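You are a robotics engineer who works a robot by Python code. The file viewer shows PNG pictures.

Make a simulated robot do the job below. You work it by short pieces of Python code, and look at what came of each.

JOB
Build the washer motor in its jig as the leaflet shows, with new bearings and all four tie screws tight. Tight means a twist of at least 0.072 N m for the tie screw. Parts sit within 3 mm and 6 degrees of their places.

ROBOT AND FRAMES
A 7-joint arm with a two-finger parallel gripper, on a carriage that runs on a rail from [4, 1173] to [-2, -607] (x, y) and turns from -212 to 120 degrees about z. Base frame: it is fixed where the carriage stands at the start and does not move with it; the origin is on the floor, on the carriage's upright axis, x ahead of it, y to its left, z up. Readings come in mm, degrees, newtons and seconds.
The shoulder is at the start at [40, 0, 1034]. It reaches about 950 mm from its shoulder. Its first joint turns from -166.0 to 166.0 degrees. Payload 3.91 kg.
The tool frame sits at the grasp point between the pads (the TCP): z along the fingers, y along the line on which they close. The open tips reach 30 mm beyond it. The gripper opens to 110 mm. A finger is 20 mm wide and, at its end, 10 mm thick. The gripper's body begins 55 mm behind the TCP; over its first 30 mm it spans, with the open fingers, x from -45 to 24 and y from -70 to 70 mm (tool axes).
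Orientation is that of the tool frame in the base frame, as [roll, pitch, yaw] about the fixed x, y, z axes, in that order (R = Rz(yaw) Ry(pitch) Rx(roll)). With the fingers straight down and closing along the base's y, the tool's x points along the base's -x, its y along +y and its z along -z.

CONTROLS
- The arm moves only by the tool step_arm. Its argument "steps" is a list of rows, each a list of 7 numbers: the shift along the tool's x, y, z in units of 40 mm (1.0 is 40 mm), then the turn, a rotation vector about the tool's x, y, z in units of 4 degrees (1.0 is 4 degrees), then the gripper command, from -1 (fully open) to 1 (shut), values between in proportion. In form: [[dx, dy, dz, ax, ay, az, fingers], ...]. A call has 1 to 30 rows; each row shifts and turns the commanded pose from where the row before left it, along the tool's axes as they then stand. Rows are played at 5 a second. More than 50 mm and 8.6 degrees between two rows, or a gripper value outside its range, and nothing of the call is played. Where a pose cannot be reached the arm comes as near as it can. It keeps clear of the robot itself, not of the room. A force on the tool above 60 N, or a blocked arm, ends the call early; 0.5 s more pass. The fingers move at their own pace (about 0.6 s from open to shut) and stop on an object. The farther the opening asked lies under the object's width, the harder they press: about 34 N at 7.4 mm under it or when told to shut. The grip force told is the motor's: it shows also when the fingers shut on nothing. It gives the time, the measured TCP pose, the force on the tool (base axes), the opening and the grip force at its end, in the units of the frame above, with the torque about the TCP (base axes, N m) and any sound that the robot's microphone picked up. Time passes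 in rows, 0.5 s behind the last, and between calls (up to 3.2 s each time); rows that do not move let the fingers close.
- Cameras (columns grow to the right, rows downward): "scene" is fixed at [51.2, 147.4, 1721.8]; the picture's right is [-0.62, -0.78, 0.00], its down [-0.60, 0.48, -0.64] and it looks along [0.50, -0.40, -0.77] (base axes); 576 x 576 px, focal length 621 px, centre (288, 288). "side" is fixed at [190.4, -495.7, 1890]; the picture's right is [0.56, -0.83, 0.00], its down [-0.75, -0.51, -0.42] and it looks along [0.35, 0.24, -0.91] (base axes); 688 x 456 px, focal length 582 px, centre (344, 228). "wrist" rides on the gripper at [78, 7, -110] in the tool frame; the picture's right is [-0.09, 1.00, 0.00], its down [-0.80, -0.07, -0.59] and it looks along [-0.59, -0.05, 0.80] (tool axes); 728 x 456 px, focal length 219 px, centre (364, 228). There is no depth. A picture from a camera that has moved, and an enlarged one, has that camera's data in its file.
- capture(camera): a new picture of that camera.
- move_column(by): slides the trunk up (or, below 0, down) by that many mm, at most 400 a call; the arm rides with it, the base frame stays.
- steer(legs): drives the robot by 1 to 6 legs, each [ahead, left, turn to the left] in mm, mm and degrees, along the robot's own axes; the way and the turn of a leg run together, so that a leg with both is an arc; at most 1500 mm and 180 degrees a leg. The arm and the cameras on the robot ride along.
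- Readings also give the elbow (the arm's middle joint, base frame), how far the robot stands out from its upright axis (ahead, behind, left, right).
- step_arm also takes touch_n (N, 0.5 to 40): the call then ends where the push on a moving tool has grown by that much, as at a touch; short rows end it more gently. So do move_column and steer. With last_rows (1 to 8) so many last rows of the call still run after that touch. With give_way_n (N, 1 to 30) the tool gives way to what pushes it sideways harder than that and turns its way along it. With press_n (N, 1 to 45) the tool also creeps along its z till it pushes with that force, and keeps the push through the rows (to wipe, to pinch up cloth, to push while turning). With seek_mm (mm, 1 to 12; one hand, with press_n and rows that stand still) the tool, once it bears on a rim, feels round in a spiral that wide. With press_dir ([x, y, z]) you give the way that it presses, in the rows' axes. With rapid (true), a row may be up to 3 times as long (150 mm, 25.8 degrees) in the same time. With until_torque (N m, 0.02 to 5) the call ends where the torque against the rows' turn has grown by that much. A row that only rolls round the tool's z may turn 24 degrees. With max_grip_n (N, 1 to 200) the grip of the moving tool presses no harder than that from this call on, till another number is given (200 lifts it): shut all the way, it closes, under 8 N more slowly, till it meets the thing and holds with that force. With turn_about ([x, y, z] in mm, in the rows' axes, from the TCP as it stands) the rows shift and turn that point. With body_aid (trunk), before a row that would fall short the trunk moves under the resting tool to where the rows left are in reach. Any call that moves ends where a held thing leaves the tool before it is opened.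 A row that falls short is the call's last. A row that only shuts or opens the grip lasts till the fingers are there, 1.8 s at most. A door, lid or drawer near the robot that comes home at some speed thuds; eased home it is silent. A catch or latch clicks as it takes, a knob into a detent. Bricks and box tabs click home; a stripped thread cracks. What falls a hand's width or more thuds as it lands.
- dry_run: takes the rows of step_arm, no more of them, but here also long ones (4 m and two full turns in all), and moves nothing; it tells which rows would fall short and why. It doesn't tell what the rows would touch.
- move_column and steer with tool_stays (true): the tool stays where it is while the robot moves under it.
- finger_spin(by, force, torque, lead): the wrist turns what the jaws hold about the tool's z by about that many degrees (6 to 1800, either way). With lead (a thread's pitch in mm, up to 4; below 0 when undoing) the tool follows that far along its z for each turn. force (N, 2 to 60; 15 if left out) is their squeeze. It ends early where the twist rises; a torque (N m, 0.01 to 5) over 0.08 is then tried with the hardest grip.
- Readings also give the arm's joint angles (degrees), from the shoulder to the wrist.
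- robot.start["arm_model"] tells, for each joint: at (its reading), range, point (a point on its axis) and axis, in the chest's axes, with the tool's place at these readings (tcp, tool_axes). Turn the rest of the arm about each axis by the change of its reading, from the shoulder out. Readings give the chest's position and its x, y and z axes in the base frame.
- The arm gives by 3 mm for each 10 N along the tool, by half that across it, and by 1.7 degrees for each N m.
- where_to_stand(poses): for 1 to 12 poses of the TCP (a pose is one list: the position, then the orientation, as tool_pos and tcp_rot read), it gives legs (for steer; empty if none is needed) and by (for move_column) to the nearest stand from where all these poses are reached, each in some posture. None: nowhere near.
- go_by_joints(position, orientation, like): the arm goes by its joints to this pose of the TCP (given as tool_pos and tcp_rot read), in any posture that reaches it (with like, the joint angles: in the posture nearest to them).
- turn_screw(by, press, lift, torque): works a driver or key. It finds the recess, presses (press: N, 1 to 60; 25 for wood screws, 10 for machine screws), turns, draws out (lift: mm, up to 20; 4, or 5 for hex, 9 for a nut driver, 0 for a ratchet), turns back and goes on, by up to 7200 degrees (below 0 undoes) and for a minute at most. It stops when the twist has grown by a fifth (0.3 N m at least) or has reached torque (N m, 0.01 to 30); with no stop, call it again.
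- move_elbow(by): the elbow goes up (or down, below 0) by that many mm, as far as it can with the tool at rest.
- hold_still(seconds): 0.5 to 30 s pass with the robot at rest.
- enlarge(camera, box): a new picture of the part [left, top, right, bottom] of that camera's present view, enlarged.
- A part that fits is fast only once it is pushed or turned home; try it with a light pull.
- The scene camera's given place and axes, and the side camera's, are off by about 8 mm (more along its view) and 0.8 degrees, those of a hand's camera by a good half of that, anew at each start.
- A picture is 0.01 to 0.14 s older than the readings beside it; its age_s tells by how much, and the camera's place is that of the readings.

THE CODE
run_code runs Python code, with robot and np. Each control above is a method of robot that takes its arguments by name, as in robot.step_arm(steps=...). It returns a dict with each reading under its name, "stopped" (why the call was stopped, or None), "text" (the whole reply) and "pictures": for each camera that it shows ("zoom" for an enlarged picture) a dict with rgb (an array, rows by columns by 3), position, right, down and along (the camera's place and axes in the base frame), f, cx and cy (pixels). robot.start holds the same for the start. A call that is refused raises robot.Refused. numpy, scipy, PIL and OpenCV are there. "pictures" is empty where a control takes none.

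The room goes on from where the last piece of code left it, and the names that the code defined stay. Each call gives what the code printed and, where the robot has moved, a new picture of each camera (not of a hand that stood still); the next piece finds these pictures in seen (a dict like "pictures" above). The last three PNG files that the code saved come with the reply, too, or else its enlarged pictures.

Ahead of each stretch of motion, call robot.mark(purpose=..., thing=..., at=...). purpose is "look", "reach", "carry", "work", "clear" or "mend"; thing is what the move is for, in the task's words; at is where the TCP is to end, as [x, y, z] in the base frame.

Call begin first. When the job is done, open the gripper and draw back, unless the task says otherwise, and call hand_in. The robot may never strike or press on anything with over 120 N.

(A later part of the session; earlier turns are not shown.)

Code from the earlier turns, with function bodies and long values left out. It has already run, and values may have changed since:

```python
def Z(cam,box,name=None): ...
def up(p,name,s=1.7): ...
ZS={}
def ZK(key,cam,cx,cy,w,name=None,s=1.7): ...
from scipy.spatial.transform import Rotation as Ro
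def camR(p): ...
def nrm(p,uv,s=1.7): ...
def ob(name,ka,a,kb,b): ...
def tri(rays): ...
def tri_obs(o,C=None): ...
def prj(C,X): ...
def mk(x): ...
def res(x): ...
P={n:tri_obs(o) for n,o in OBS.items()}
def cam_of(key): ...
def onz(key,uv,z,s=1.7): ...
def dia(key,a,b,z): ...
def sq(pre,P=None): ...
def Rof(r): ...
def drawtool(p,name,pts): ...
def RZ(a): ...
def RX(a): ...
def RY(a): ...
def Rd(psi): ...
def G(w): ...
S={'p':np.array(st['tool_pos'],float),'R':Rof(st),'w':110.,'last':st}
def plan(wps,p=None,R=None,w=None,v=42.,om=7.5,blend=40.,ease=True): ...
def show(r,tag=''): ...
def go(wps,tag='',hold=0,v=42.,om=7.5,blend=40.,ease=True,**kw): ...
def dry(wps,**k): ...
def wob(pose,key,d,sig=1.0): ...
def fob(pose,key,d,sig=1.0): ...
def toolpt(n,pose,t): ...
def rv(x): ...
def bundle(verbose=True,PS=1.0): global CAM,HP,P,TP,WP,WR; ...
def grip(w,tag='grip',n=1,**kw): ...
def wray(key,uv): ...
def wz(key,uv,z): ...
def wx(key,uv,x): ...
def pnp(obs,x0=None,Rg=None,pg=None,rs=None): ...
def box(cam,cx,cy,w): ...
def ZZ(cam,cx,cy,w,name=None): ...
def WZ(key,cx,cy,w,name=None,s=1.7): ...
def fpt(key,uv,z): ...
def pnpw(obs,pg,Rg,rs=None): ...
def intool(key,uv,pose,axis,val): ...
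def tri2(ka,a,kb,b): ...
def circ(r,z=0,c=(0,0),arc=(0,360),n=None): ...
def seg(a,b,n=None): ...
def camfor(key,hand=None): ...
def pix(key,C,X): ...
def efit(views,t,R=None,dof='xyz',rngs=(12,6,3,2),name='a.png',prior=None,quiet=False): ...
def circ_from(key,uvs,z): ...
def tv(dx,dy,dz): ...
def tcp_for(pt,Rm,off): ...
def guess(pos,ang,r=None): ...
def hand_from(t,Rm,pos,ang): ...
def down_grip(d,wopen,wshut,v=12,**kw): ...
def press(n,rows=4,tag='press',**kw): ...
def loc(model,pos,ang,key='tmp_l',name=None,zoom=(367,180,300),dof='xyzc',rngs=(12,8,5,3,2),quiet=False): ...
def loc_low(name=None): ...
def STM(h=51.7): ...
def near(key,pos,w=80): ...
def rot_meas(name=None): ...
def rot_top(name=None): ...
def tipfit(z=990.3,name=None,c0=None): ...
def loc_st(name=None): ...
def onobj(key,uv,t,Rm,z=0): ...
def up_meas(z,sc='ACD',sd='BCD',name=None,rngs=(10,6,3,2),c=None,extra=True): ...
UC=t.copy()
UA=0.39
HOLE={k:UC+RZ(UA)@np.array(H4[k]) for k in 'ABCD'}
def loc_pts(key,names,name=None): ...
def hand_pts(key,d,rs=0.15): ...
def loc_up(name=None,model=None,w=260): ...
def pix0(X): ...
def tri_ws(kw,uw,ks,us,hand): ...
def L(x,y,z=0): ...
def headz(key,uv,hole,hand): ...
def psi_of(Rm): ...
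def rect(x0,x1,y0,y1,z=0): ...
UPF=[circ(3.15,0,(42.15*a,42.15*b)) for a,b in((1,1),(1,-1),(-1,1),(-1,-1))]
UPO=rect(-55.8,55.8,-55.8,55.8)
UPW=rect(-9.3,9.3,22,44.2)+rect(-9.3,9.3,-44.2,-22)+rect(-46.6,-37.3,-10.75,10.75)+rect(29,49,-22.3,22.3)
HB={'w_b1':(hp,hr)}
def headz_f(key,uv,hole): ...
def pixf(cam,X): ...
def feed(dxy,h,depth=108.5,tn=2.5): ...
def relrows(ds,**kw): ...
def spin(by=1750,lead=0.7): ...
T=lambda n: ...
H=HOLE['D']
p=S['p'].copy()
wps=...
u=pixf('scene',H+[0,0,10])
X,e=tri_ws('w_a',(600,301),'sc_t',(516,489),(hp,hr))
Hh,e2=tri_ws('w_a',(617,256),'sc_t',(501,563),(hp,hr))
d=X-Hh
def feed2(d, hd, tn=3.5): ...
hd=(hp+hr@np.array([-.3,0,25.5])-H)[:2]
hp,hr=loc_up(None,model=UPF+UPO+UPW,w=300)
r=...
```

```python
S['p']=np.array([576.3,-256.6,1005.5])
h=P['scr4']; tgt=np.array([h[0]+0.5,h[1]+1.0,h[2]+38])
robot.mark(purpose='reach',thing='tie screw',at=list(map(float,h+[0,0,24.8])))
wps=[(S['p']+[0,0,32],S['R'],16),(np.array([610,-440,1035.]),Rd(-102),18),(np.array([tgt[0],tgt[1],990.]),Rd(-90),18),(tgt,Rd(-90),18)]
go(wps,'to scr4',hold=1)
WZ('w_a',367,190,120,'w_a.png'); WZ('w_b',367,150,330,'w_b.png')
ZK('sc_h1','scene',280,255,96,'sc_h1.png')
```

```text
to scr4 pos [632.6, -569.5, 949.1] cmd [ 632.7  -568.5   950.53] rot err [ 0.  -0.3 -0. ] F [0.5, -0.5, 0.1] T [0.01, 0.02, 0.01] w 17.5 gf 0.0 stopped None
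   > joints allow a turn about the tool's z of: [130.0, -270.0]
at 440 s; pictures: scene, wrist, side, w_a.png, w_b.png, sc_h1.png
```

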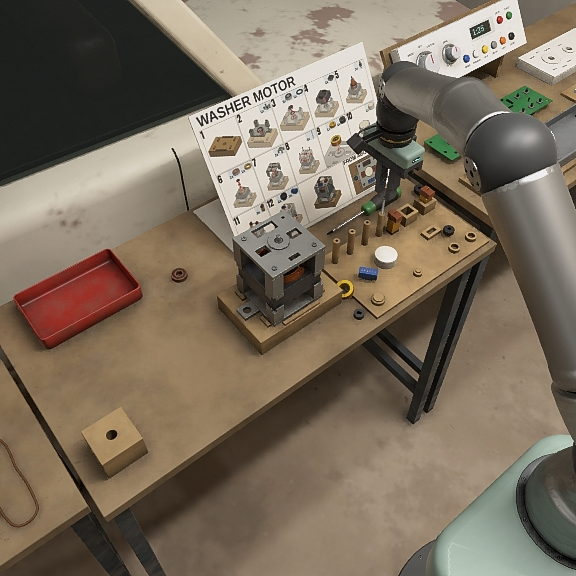

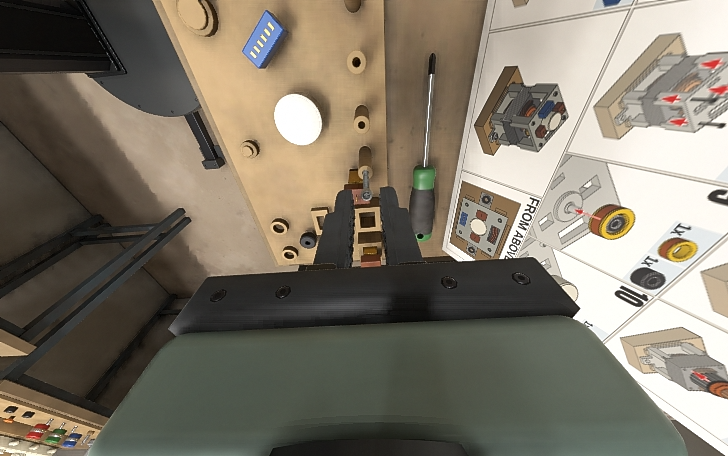

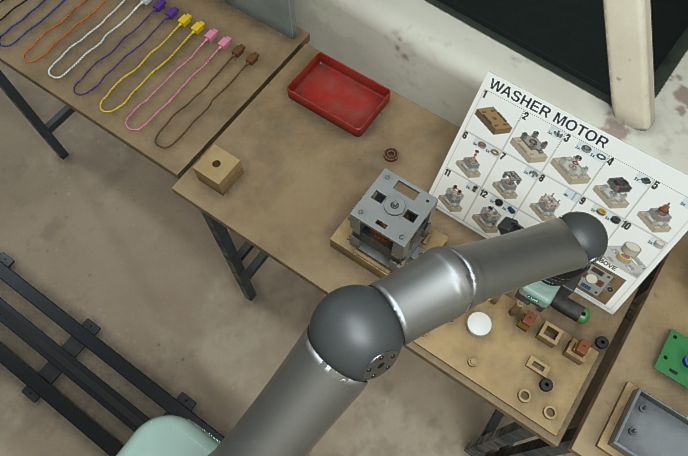

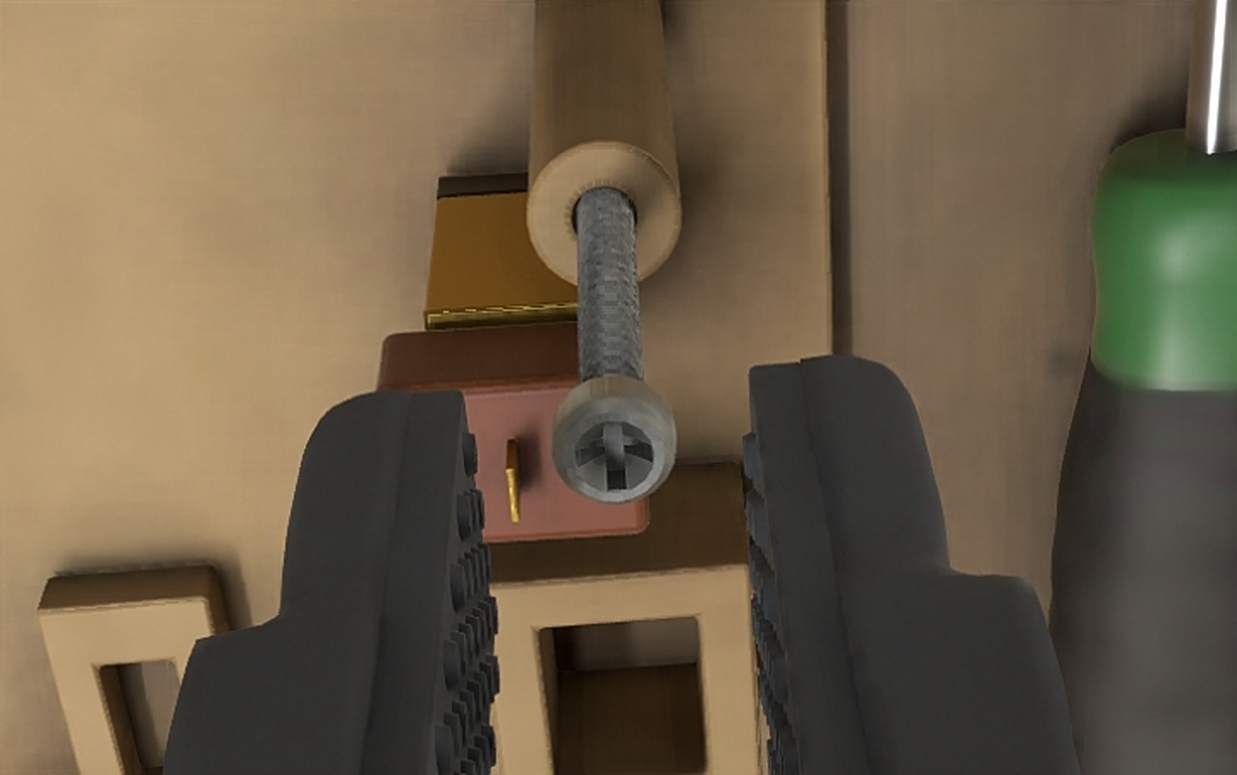

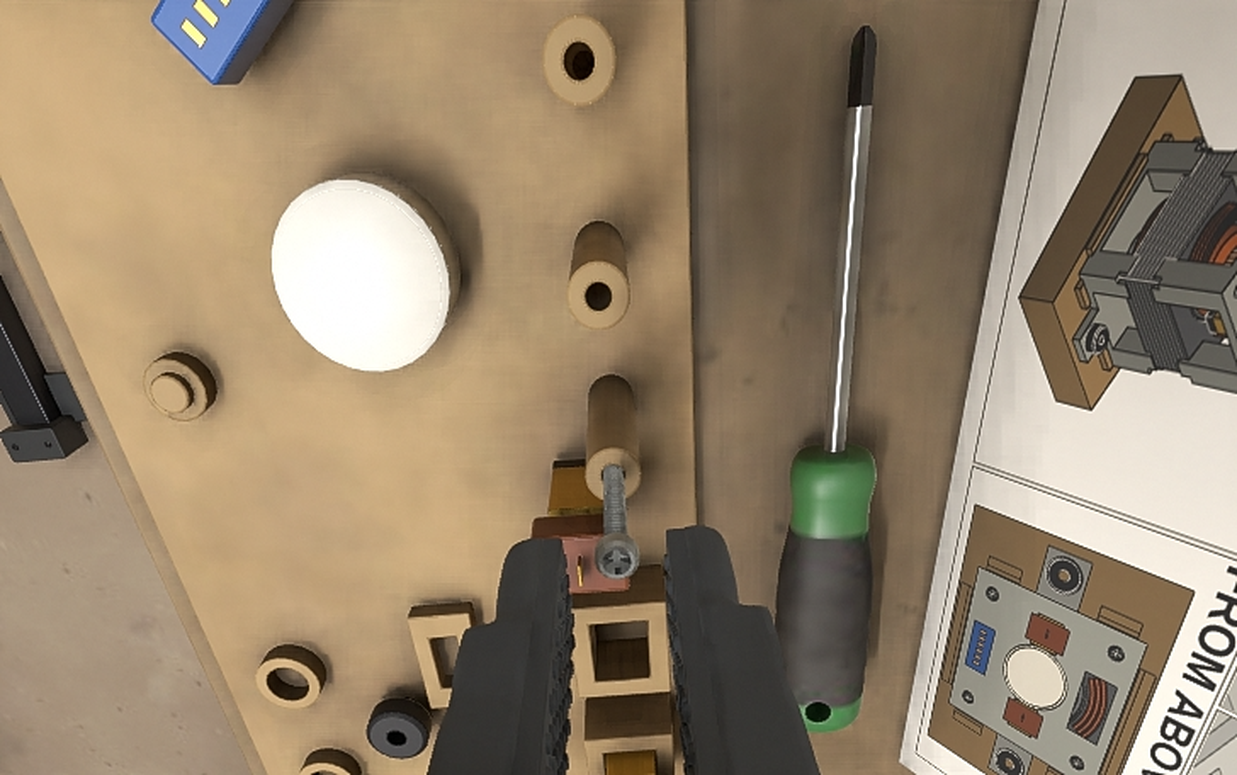

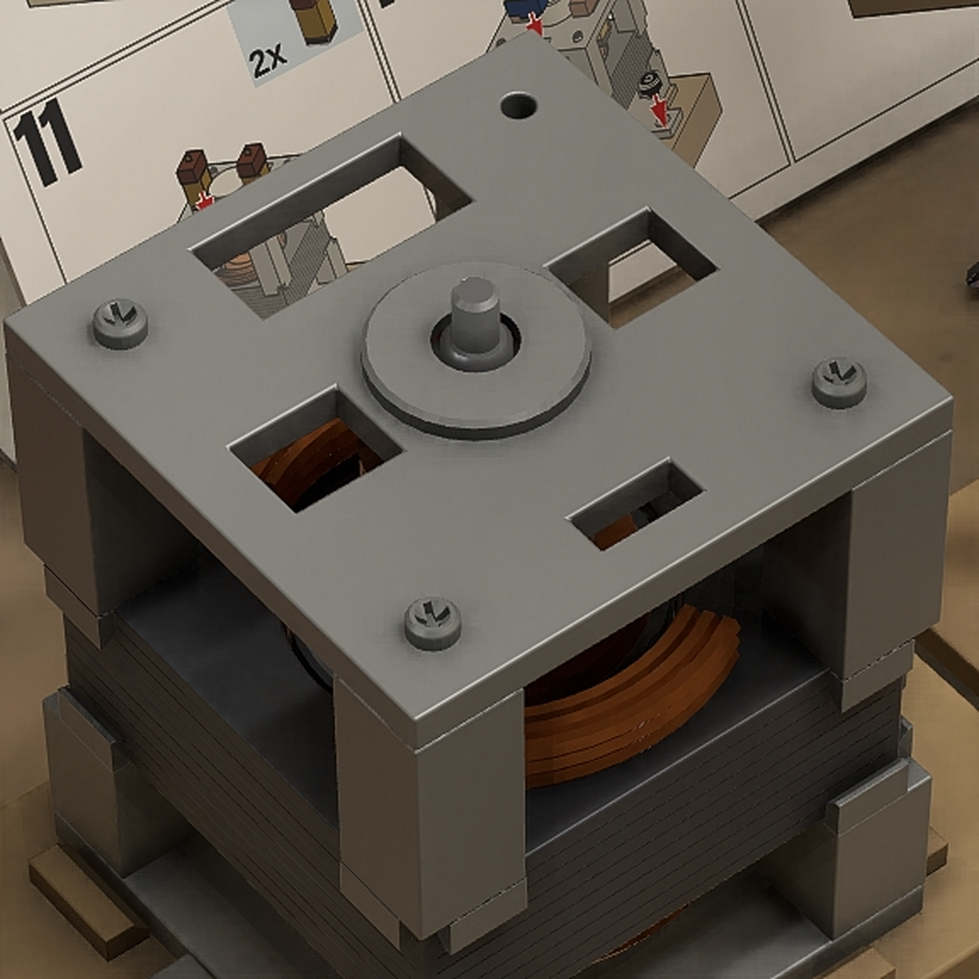

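```python
ZK('sd_h1','side',392,208,130)
def remeasure(name=None):
    global UC,UA,HOLE
    t,Rm=efit([('sc_h1',UPO+UPW),('sd_h1',UPO+UPW)],UC,RZ(UA),'xyc',rngs=(5,3,2),name=name)
    UC=t; UA=float(np.degrees(np.arctan2(Rm[1,0],Rm[0,0])))
    HOLE={k:UC+RZ(UA)@np.array([42.15*a,42.15*b,0]) for k,(a,b) in zip('ABCD',((1,1),(1,-1),(-1,-1),(-1,1)))}
    print(UC,UA)
UC0,UA0=UC.copy(),UA
remeasure('m.png')
hp,hr=hand_pts('w_b',[('scr4',(617,561)),(T('scr2'),(579,61)),(T('scr3'),(598,295)),(T('scr4'),(613,472)),('rub1',(397,736)),('peg2',(171,391))],rs=0.2)
print(hp,np.degrees(Ro.from_matrix(hr@Rd(-90).T).as_rotvec()))
ZS['w_b4']=ZS['w_b']; HB['w_b4']=(hp,hr); ZS['w_a4']=ZS['w_a']; HB['w_a4']=(hp,hr)
WZ('w_con4',270,45,120); HB['w_con4']=(hp,hr)
WZ('w_cap4',298,120,120); HB['w_cap4']=(hp,hr)
z=(hr.T@(P['scr4']-hp))[2]; q=wz('w_a',(615,457),z); print(hr.T@(P['scr4']-hp),q)
assert abs(z-37)<2.5
down_grip((q[0]+0.2,q[1]-0.1,z-25.3),18,0)
WZ('w_a',367,200,120,'w_a.png')
```

```text
fit [ 618.57 -298.57  974.75] rot [ 0.   0.  -0.5] inl 658 / 696
[ 618.57 -298.57  974.75] -0.10754184202458647
res [-0.75 -1.69  0.48 -0.79 -0.21  0.38  0.52  2.66 -0.02 -0.71  0.01  0.54 -0.48 -0.39 -0.19]
[ 632.22 -569.74  950.37] [-0.16 -0.23 -0.02]
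[ 0.35 -0.18 37.84] [-0.36 -0.03 37.84]
grip pos [634.9, -567.2, 936.8] cmd [ 632.56 -568.66  937.98] rot err [ 0.  -0.3 -0. ] F [-0.3, 0.2, 0.6] T [0.0, -0.02, -0.04] w 7.9 gf 34.0 stopped None
   > mean force: [0.0, 0.23, 0.1]
   > joints allow a turn about the tool's z of: [130.0, -270.0]
at 441 s; pictures: scene, wrist, side, m.png, ym.png, w_a.png
```

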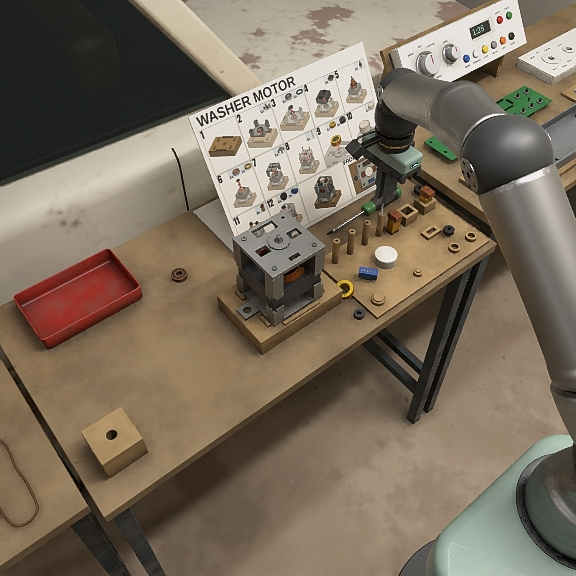

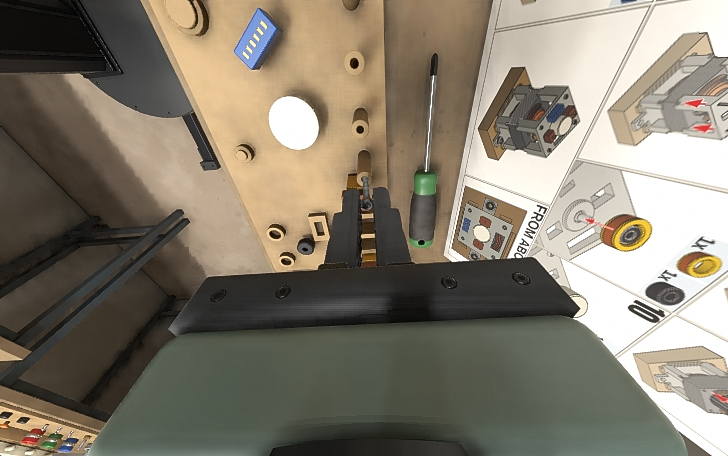

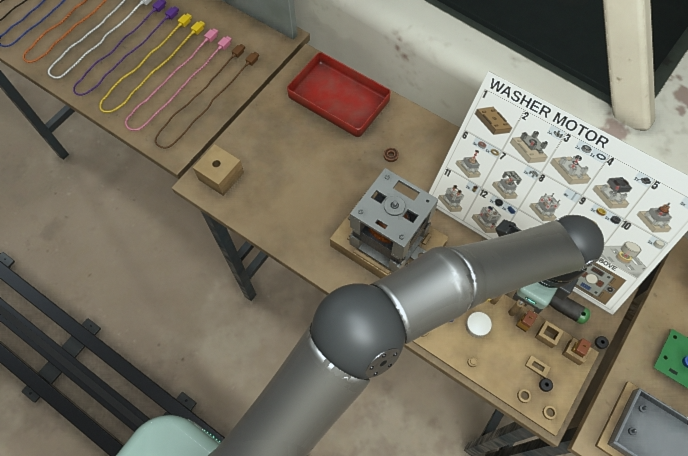

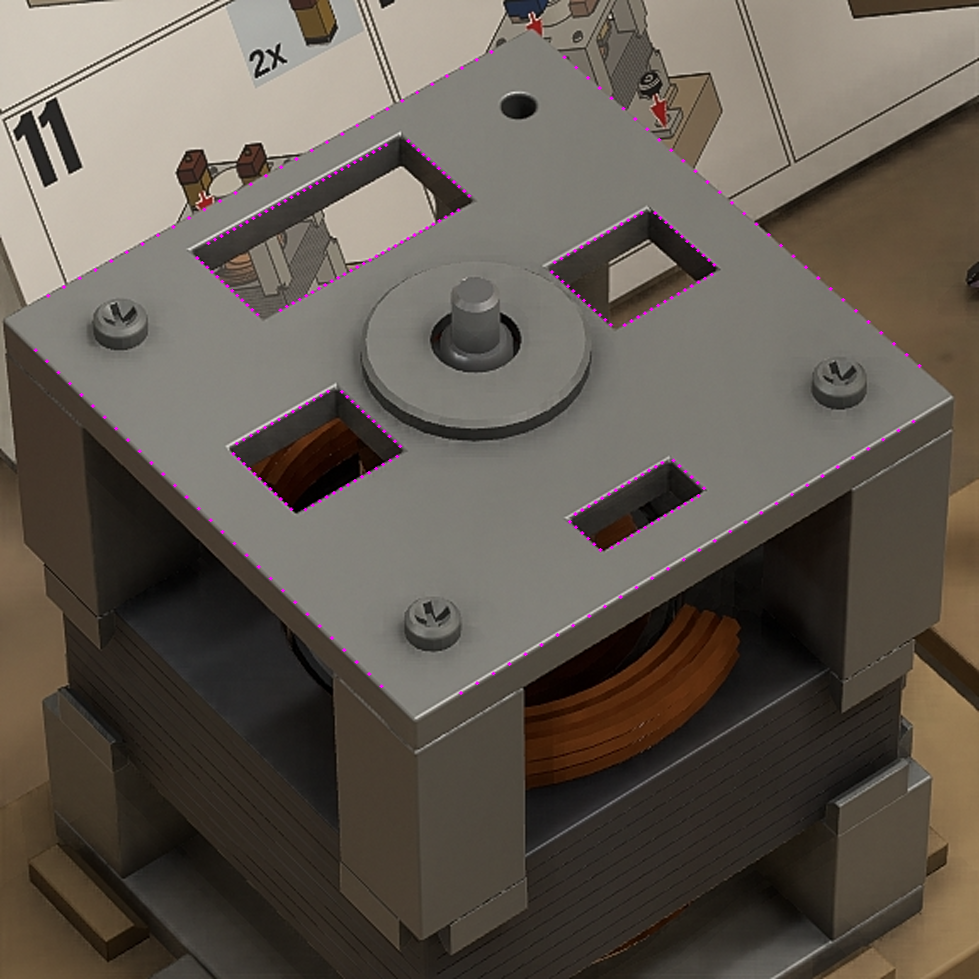

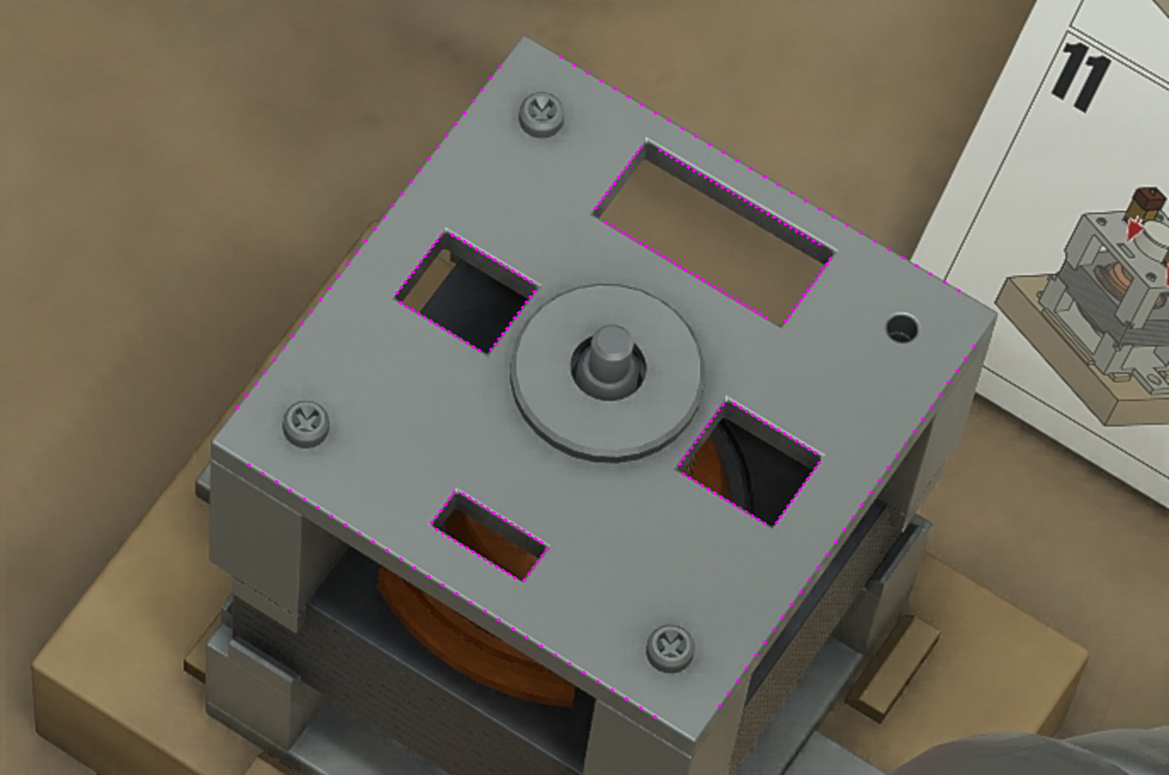

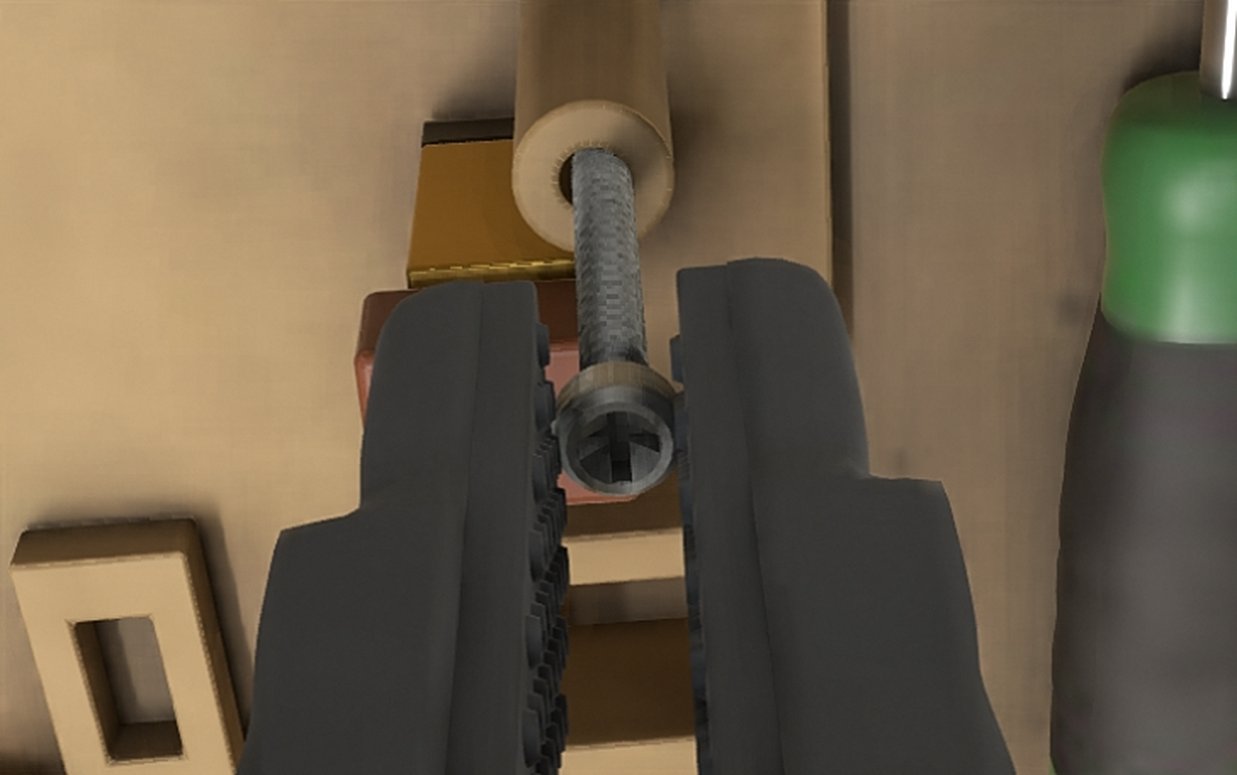

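```python
H=HOLE['B']
robot.mark(purpose='carry',thing='tie screw',at=[float(H[0]),float(H[1]),1007.0])
p=S['p'].copy()
wps=[(p+[-0.4,0,85],None,0),(np.array([p[0]+5,p[1]+45,1115]),None,0),(np.array([H[0]-4,H[1]-35,1127]),None,0),(np.array([H[0],H[1],1115]),None,0)]
go(wps,'over B',hold=1,v=36)
hp,hr=loc_up(None,model=UPO+UPW,w=300)
WZ('w_a',367,165,120,'w_a.png')
u=pixf('scene',H+[0,0,10]); ZK('sc_t','scene',u[0],u[1],60,'sc_t.png')
```

```text
over B pos [662.1, -341.4, 1113.6] cmd [ 660.64 -340.8  1115.  ] rot err [-0.  -0.3 -0.1] F [-0.8, -0.3, 1.0] T [0.02, 0.0, -0.02] w 7.9 gf 34.0 stopped None
   > joints allow a turn about the tool's z of: [100.0, -280.0]
fit [ 43.35 -42.92 140.03] rot [-0.    0.   -0.06] inl 333 / 348
hand [ 660.92 -341.8  1114.99] read [662.1, -341.4, 1113.6]
at 444 s; pictures: scene, wrist, side, w_a.png, sc_t.png
```

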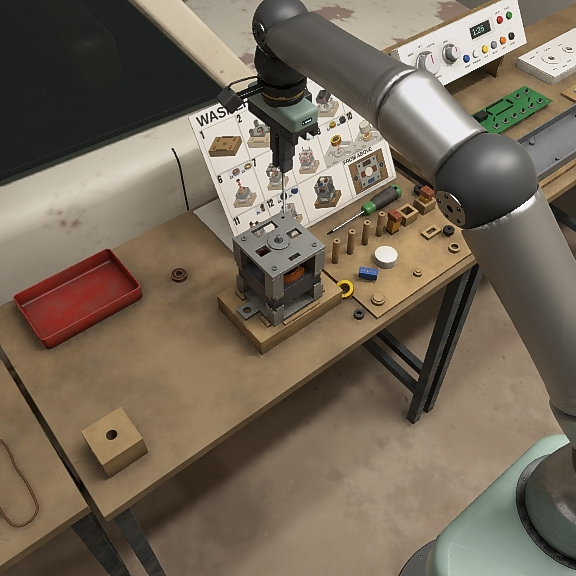

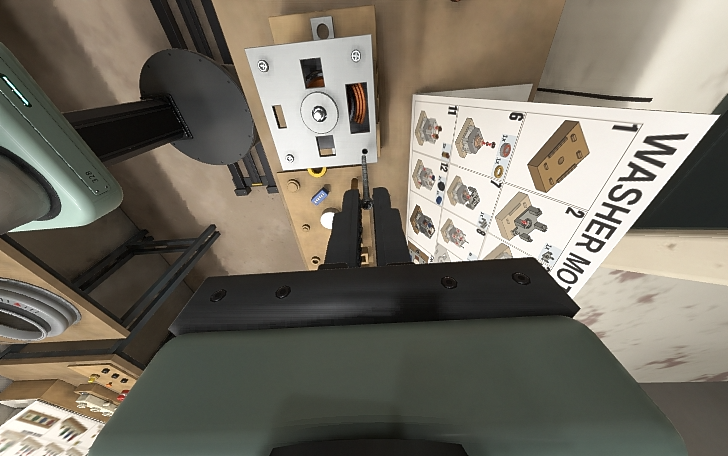

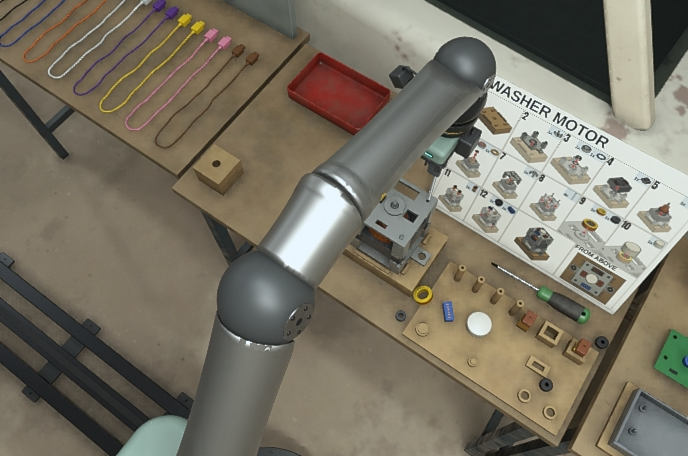

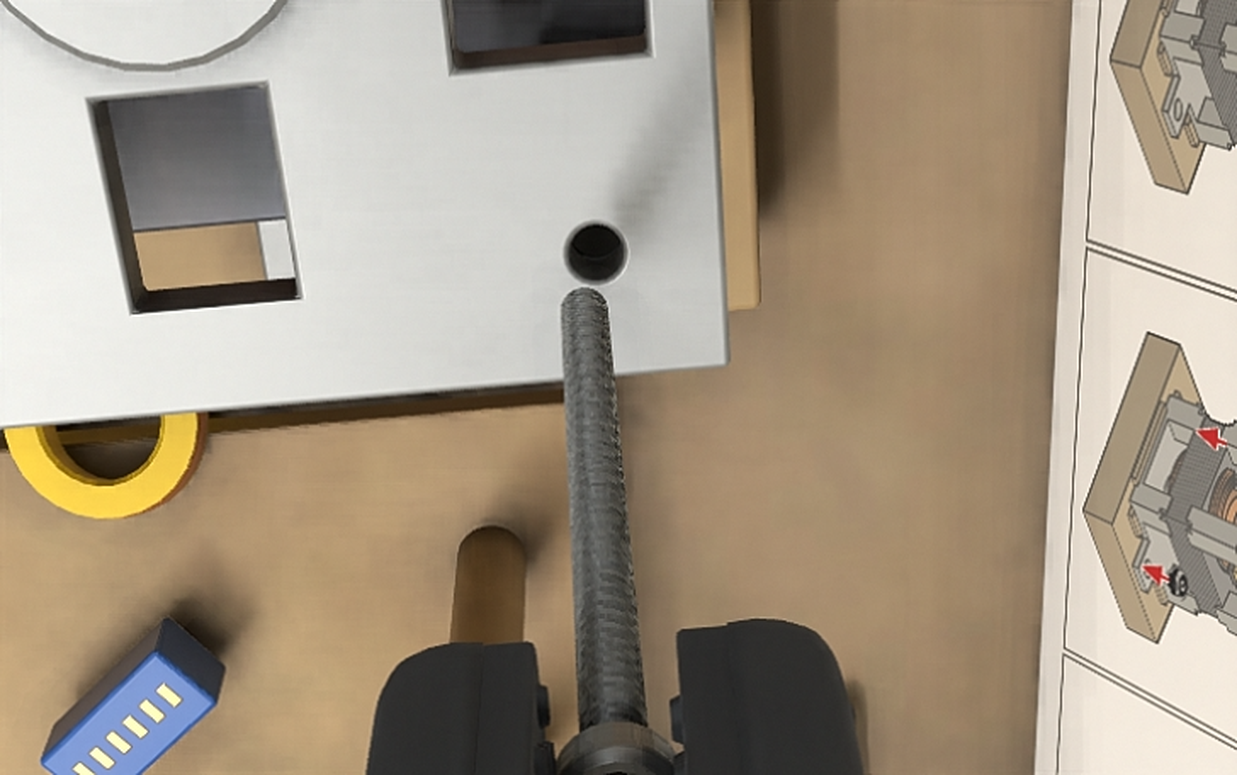

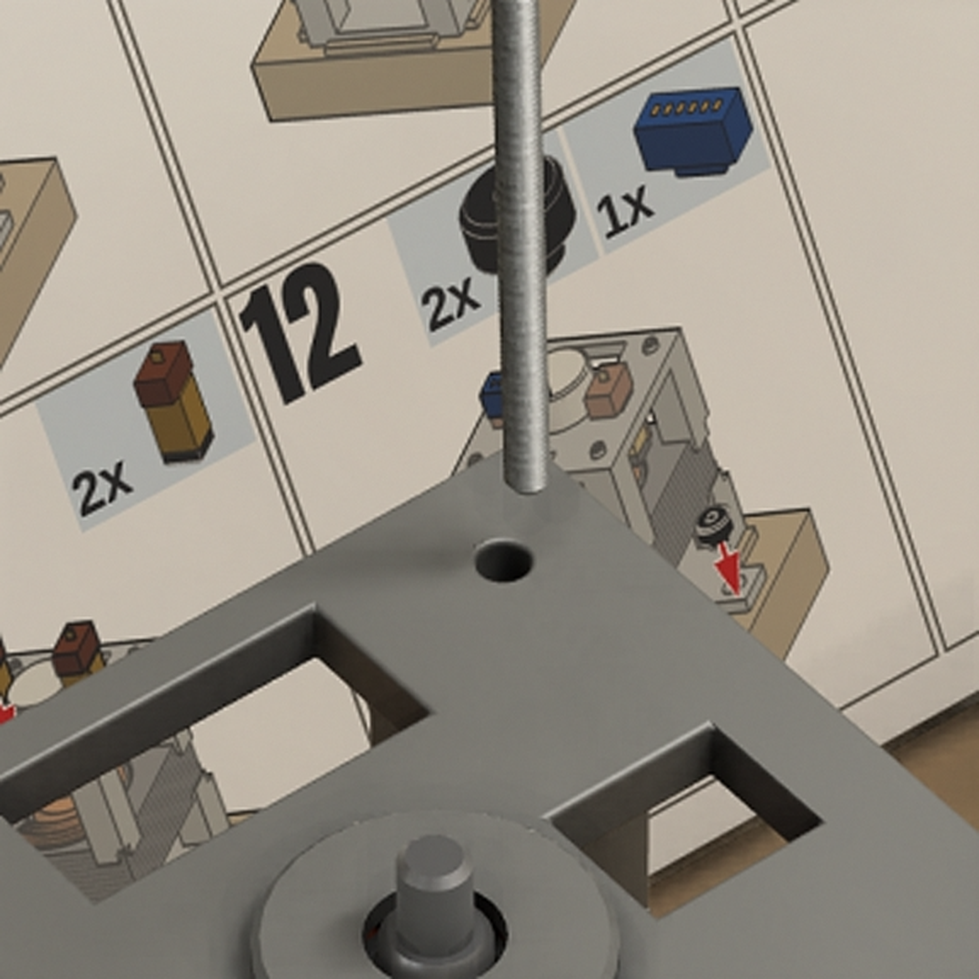

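```python
X,e=tri_ws('w_a',(585,307),'sc_t',(526,481),(hp,hr)); Hh,e2=tri_ws('w_a',(596,251),'sc_t',(503,560),(hp,hr))
d=X-Hh; hd=(hp+hr@np.array([-.6,0,25])-H)[:2]
print(X,e,Hh,e2,'tip-hole',d,'tip in tool',hr.T@(X-hp), 'head',hd)
assert e<0.8 and np.linalg.norm(d[:2])<4
def feed2(d,hd,tn=3.5):
    h=d[2]; ds=[(-d[0],-d[1],-(h-3.5)),(0,0,-1.5),(0,0,-2),(0,0,-2),(0,0,-3)]
    rest=np.array([d[0]-hd[0],d[1]-hd[1]]); 
    ds+=[(rest[0]/8,rest[1]/8,-10)]*8+[(0,0,-5),(0,0,-2.5),(0,0,-2.5),(0,0,-1.5),(0,0,-1.5),(0,0,-1.2)]
    return relrows(ds,touch_n=tn)
r=feed2(d,hd)
hp,hr=loc_up(None,model=UPO+UPW,w=300)
WZ('w_a',367,200,120,'w_a.png')
```

```text
[ 659.18 -342.62  986.64] 0.0631561206883038 [ 660.61 -340.49  975.28] 0.11225524757545968 tip-hole [-1.43 -2.14 11.35] tip in tool [ -0.6   -2.14 128.35] head [ 0.36 -1.64]
rel pos [660.7, -340.0, 1008.8] cmd [ 660.7 -340.  1008.8] rot err [-0.  0. -0.] F [-0.2, 0.7, 0.1] T [0.01, 0.04, 0.0] w 7.9 gf 34.1 stopped stopped in row 18: the force on the tool changed by as much as was asked; the commanded pose now lies on the row's line, as far along as the tool got
   > joints allow a turn about the tool's z of: [100.0, -290.0]
   > stopped in row 18: the force on the tool changed by as much as was asked; the commanded pose now lies on the row's line, as far along as the tool got
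fit [ 41.4  -41.35  33.46] rot [ 0.    0.   -0.14] inl 223 / 348
hand [ 659.88 -340.02 1008.2 ] read [660.7, -340.0, 1008.8]
at 450 s; pictures: scene, wrist, side, w_a.png
```

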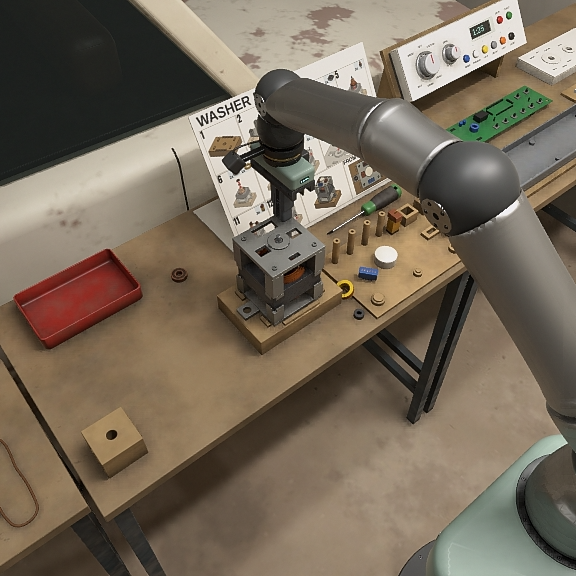

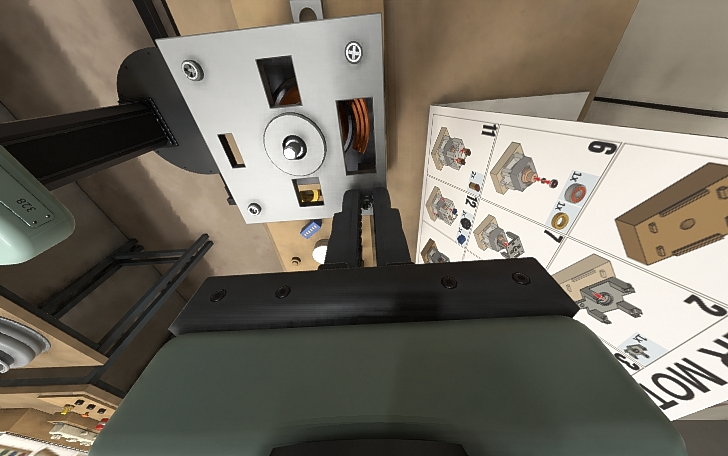

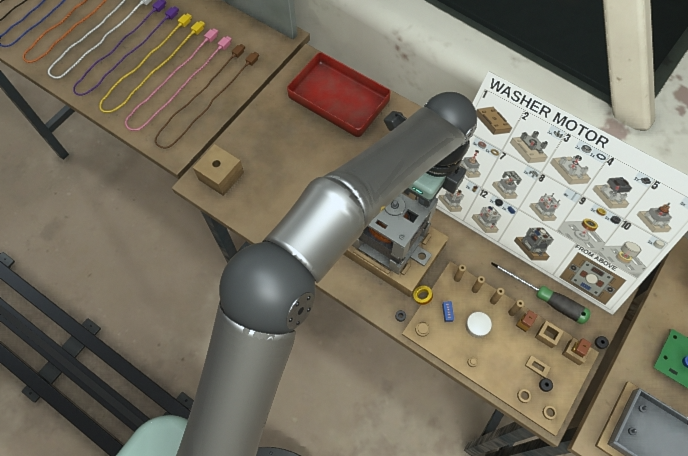

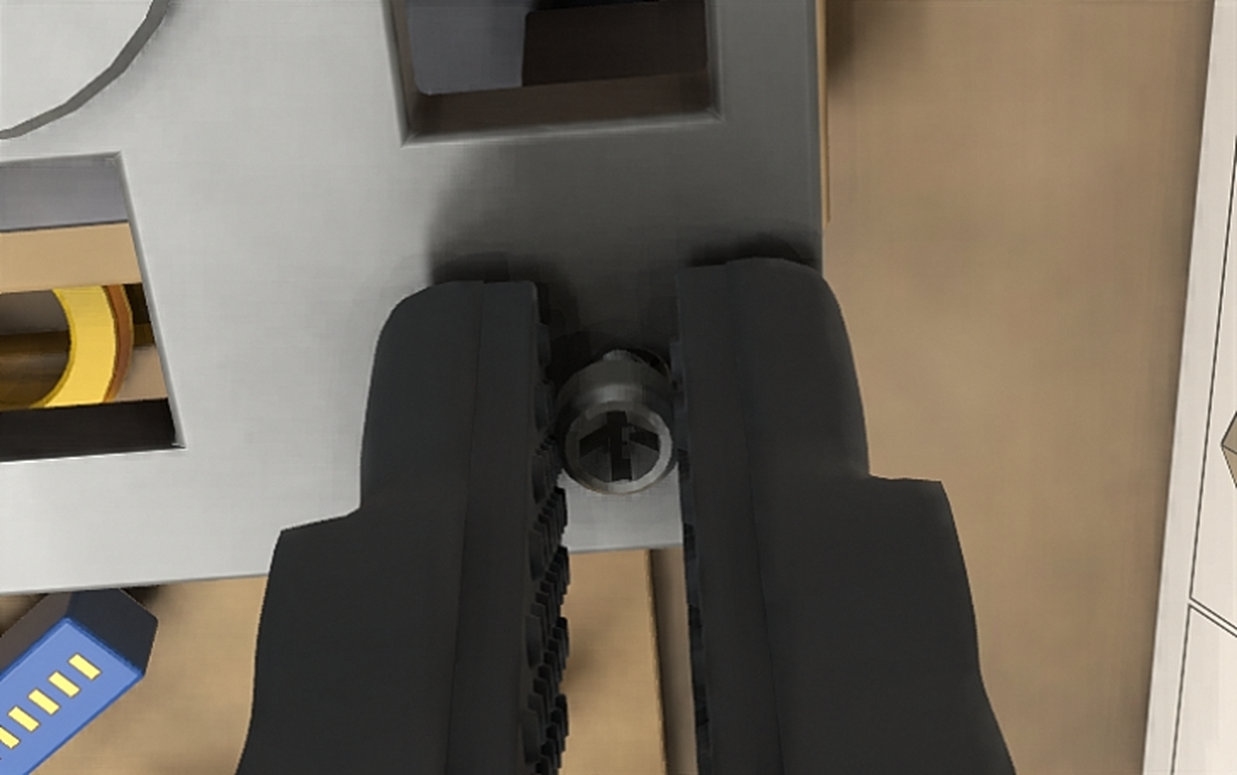

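```python
r=relrows([(0.9,-0.2,0),(0,0,-1),(0,0,-1),(0,0,-0.8)],touch_n=4)
hp,hr=loc_up(None,model=UPO+UPW,w=300)
WZ('w_a',367,200,120,'w_a.png')
```

```text
rel pos [662.2, -340.7, 1006.4] cmd [ 661.6 -340.2 1006. ] rot err [-0.  0. -0.] F [-0.4, 1.1, 2.6] T [0.03, 0.01, 0.01] w 7.9 gf 34.0 stopped None
   > joints allow a turn about the tool's z of: [100.0, -290.0]
fit [ 41.81 -41.85  32.1 ] rot [ 0.   -0.   -0.22] inl 224 / 348
hand [ 660.32 -340.49 1006.84] read [662.2, -340.7, 1006.4]
at 451 s; pictures: scene, wrist, side, w_a.png
```

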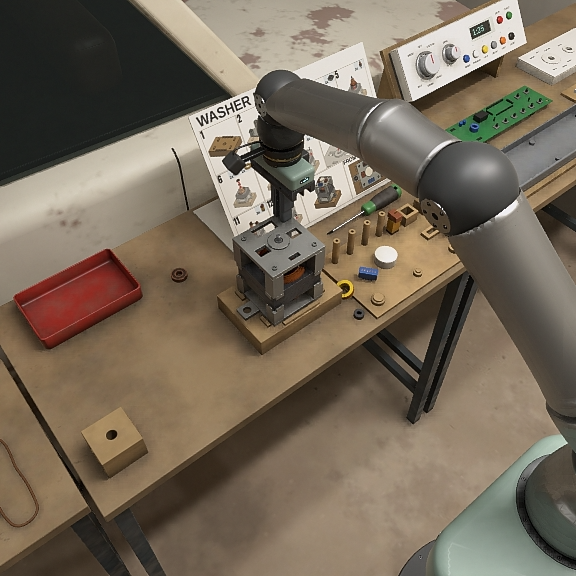

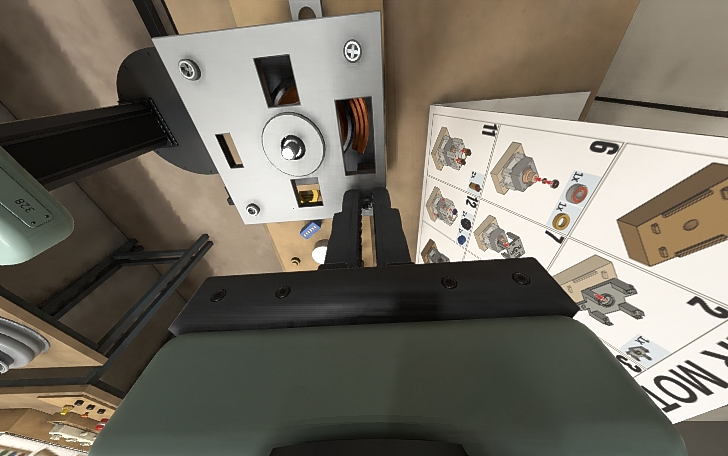

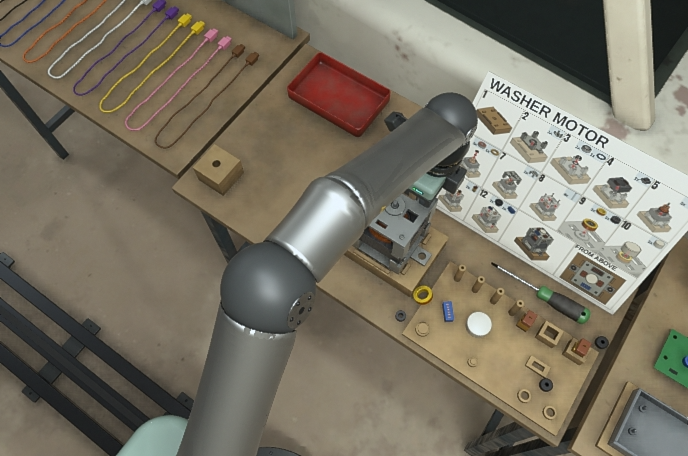

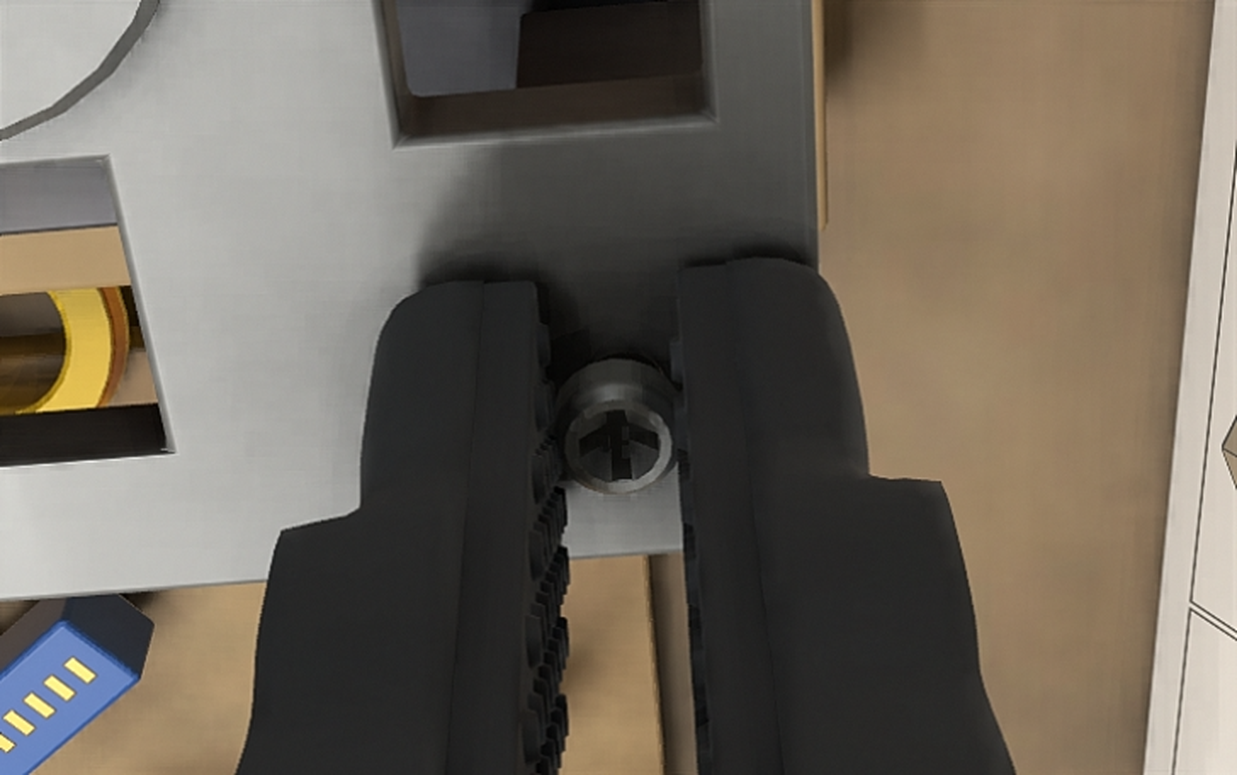

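```python
robot.mark(purpose='work',thing='tie screw',at=[float(H[0]),float(H[1]),1005.5])
r=spin(by=1750,lead=0.05)
hp,hr=loc_up(None,model=UPO+UPW,w=300); print('tips',(hp+hr@np.array([0,0,30]))[2]-974.75)
```

```text
time: 511.9
tool_pos: [661.3, -339.9, 1003.3]
tcp_rot: [-179.7, -0.2, 8.9]
wrist_force: [-0.2, 0.0, 0.3]
mean force: [-0.11, -0.15, 0.01]
ft_torque: [0.03, 0.01, 0.03]
grip_width: 16.3
grasp_force: 0.1
joint angles: [-21.4, 43.8, -34.6, 71.0, 24.7, 72.3, 158.4]
elbow: [311.4, -279.9, 1285.4]
trunk travel left (down, up): [-477.0, 113.0]
robot x, y, heading: [-1.7, -365.3, 0.1]
stands out: [764.0, 209.0, 1749.0, 453.0]
chest position: [-1.5, -364.5, 1032.5]
chest axes: [[1.0, 0.0049, 0.0], [-0.0049, 1.0, 0.0], [0.0, 0.0, 1.0]]
fingers rolled: 1160.0
strokes: 7
psi -171.1000000000005
fit [-33.26 -46.89  29.49] rot [ 0.   -0.   -0.32] inl 184 / 348
hand [ 658.43 -340.2  1003.95] read [661.3, -339.9, 1003.3]
tips -0.7967551818171614
at 512 s; pictures: scene, wrist, side, w_a.png
```

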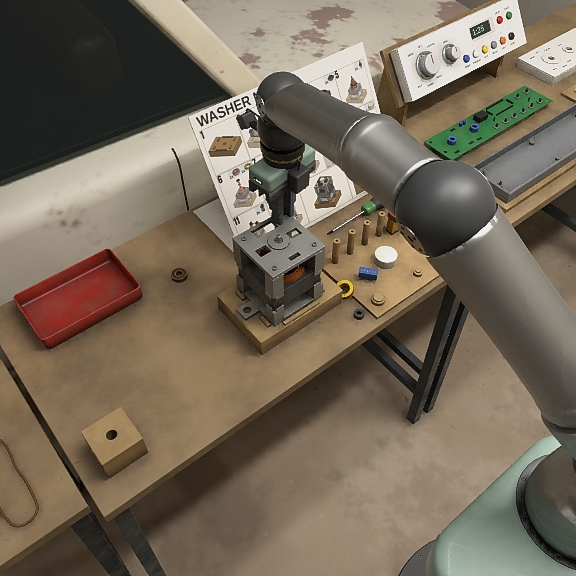

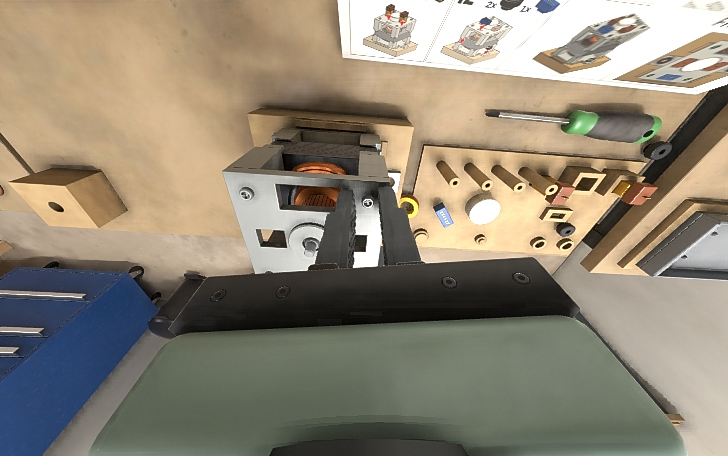

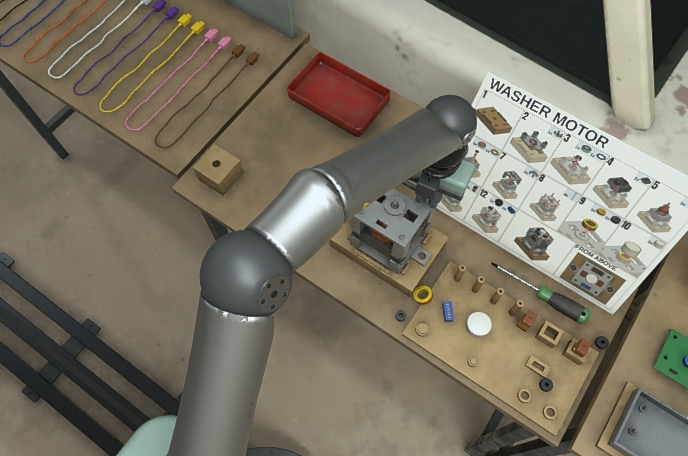

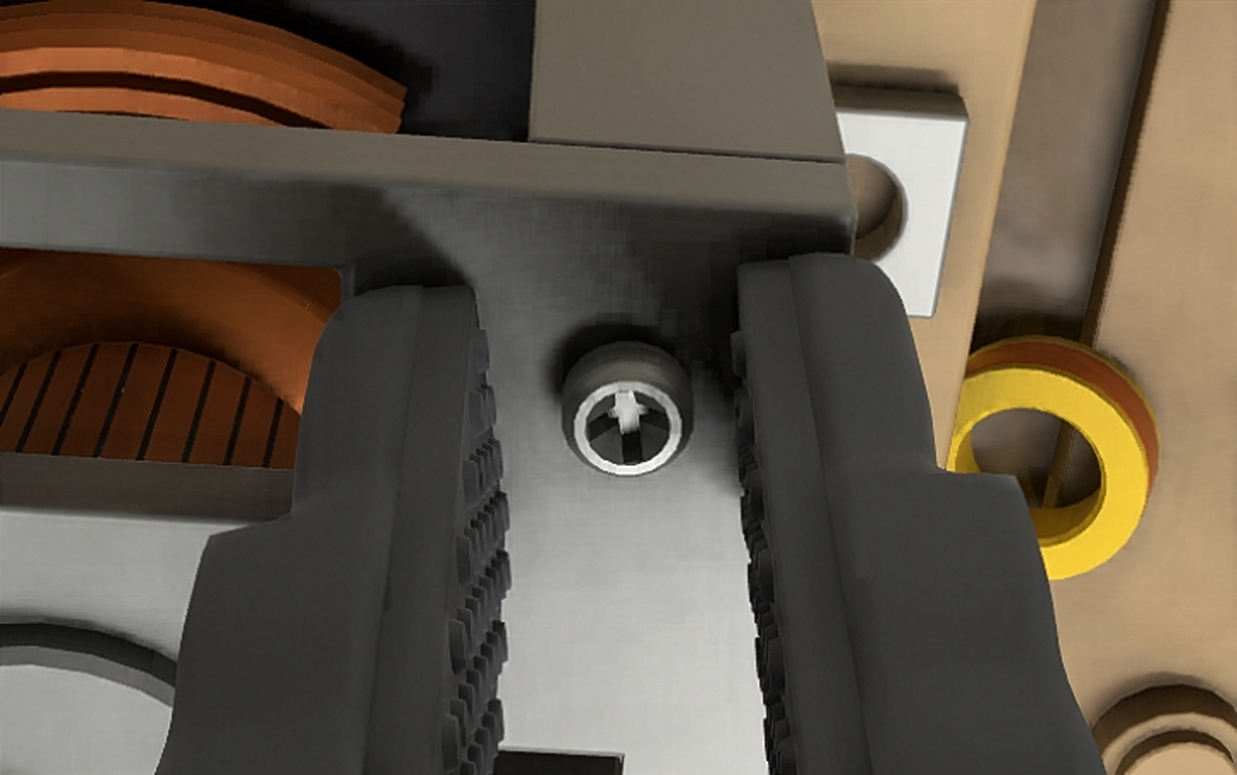

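```python
ZS['w_r1']=None
WZ('w_far1',560,195,240); 
r=spin(by=900,lead=0.03)
```

```text
time: 557.4
tool_pos: [661.3, -340.4, 1003.4]
tcp_rot: [179.7, -0.2, 137.1]
wrist_force: [0.3, 0.3, 0.2]
mean force: [0.16, -0.09, -0.01]
ft_torque: [0.02, 0.0, 0.04]
grip_width: 16.0
grasp_force: 0.1
joint angles: [-6.2, 39.9, -7.4, 70.9, 5.5, 69.4, 41.7]
elbow: [310.2, -337.1, 1298.8]
trunk travel left (down, up): [-477.0, 113.0]
robot x, y, heading: [-1.7, -365.3, 0.1]
stands out: [718.0, 209.0, 1749.0, 453.0]
chest position: [-1.5, -364.5, 1032.5]
chest axes: [[1.0, 0.0049, 0.0], [-0.0049, 1.0, 0.0], [0.0, 0.0, 1.0]]
fingers rolled: 400.0
strokes: 6
stopped: it turns too hard, or the strokes slip, at about 0.10 N m
psi -42.90000000000779
at 557 s; pictures: scene, wrist, side, w_a.png
```

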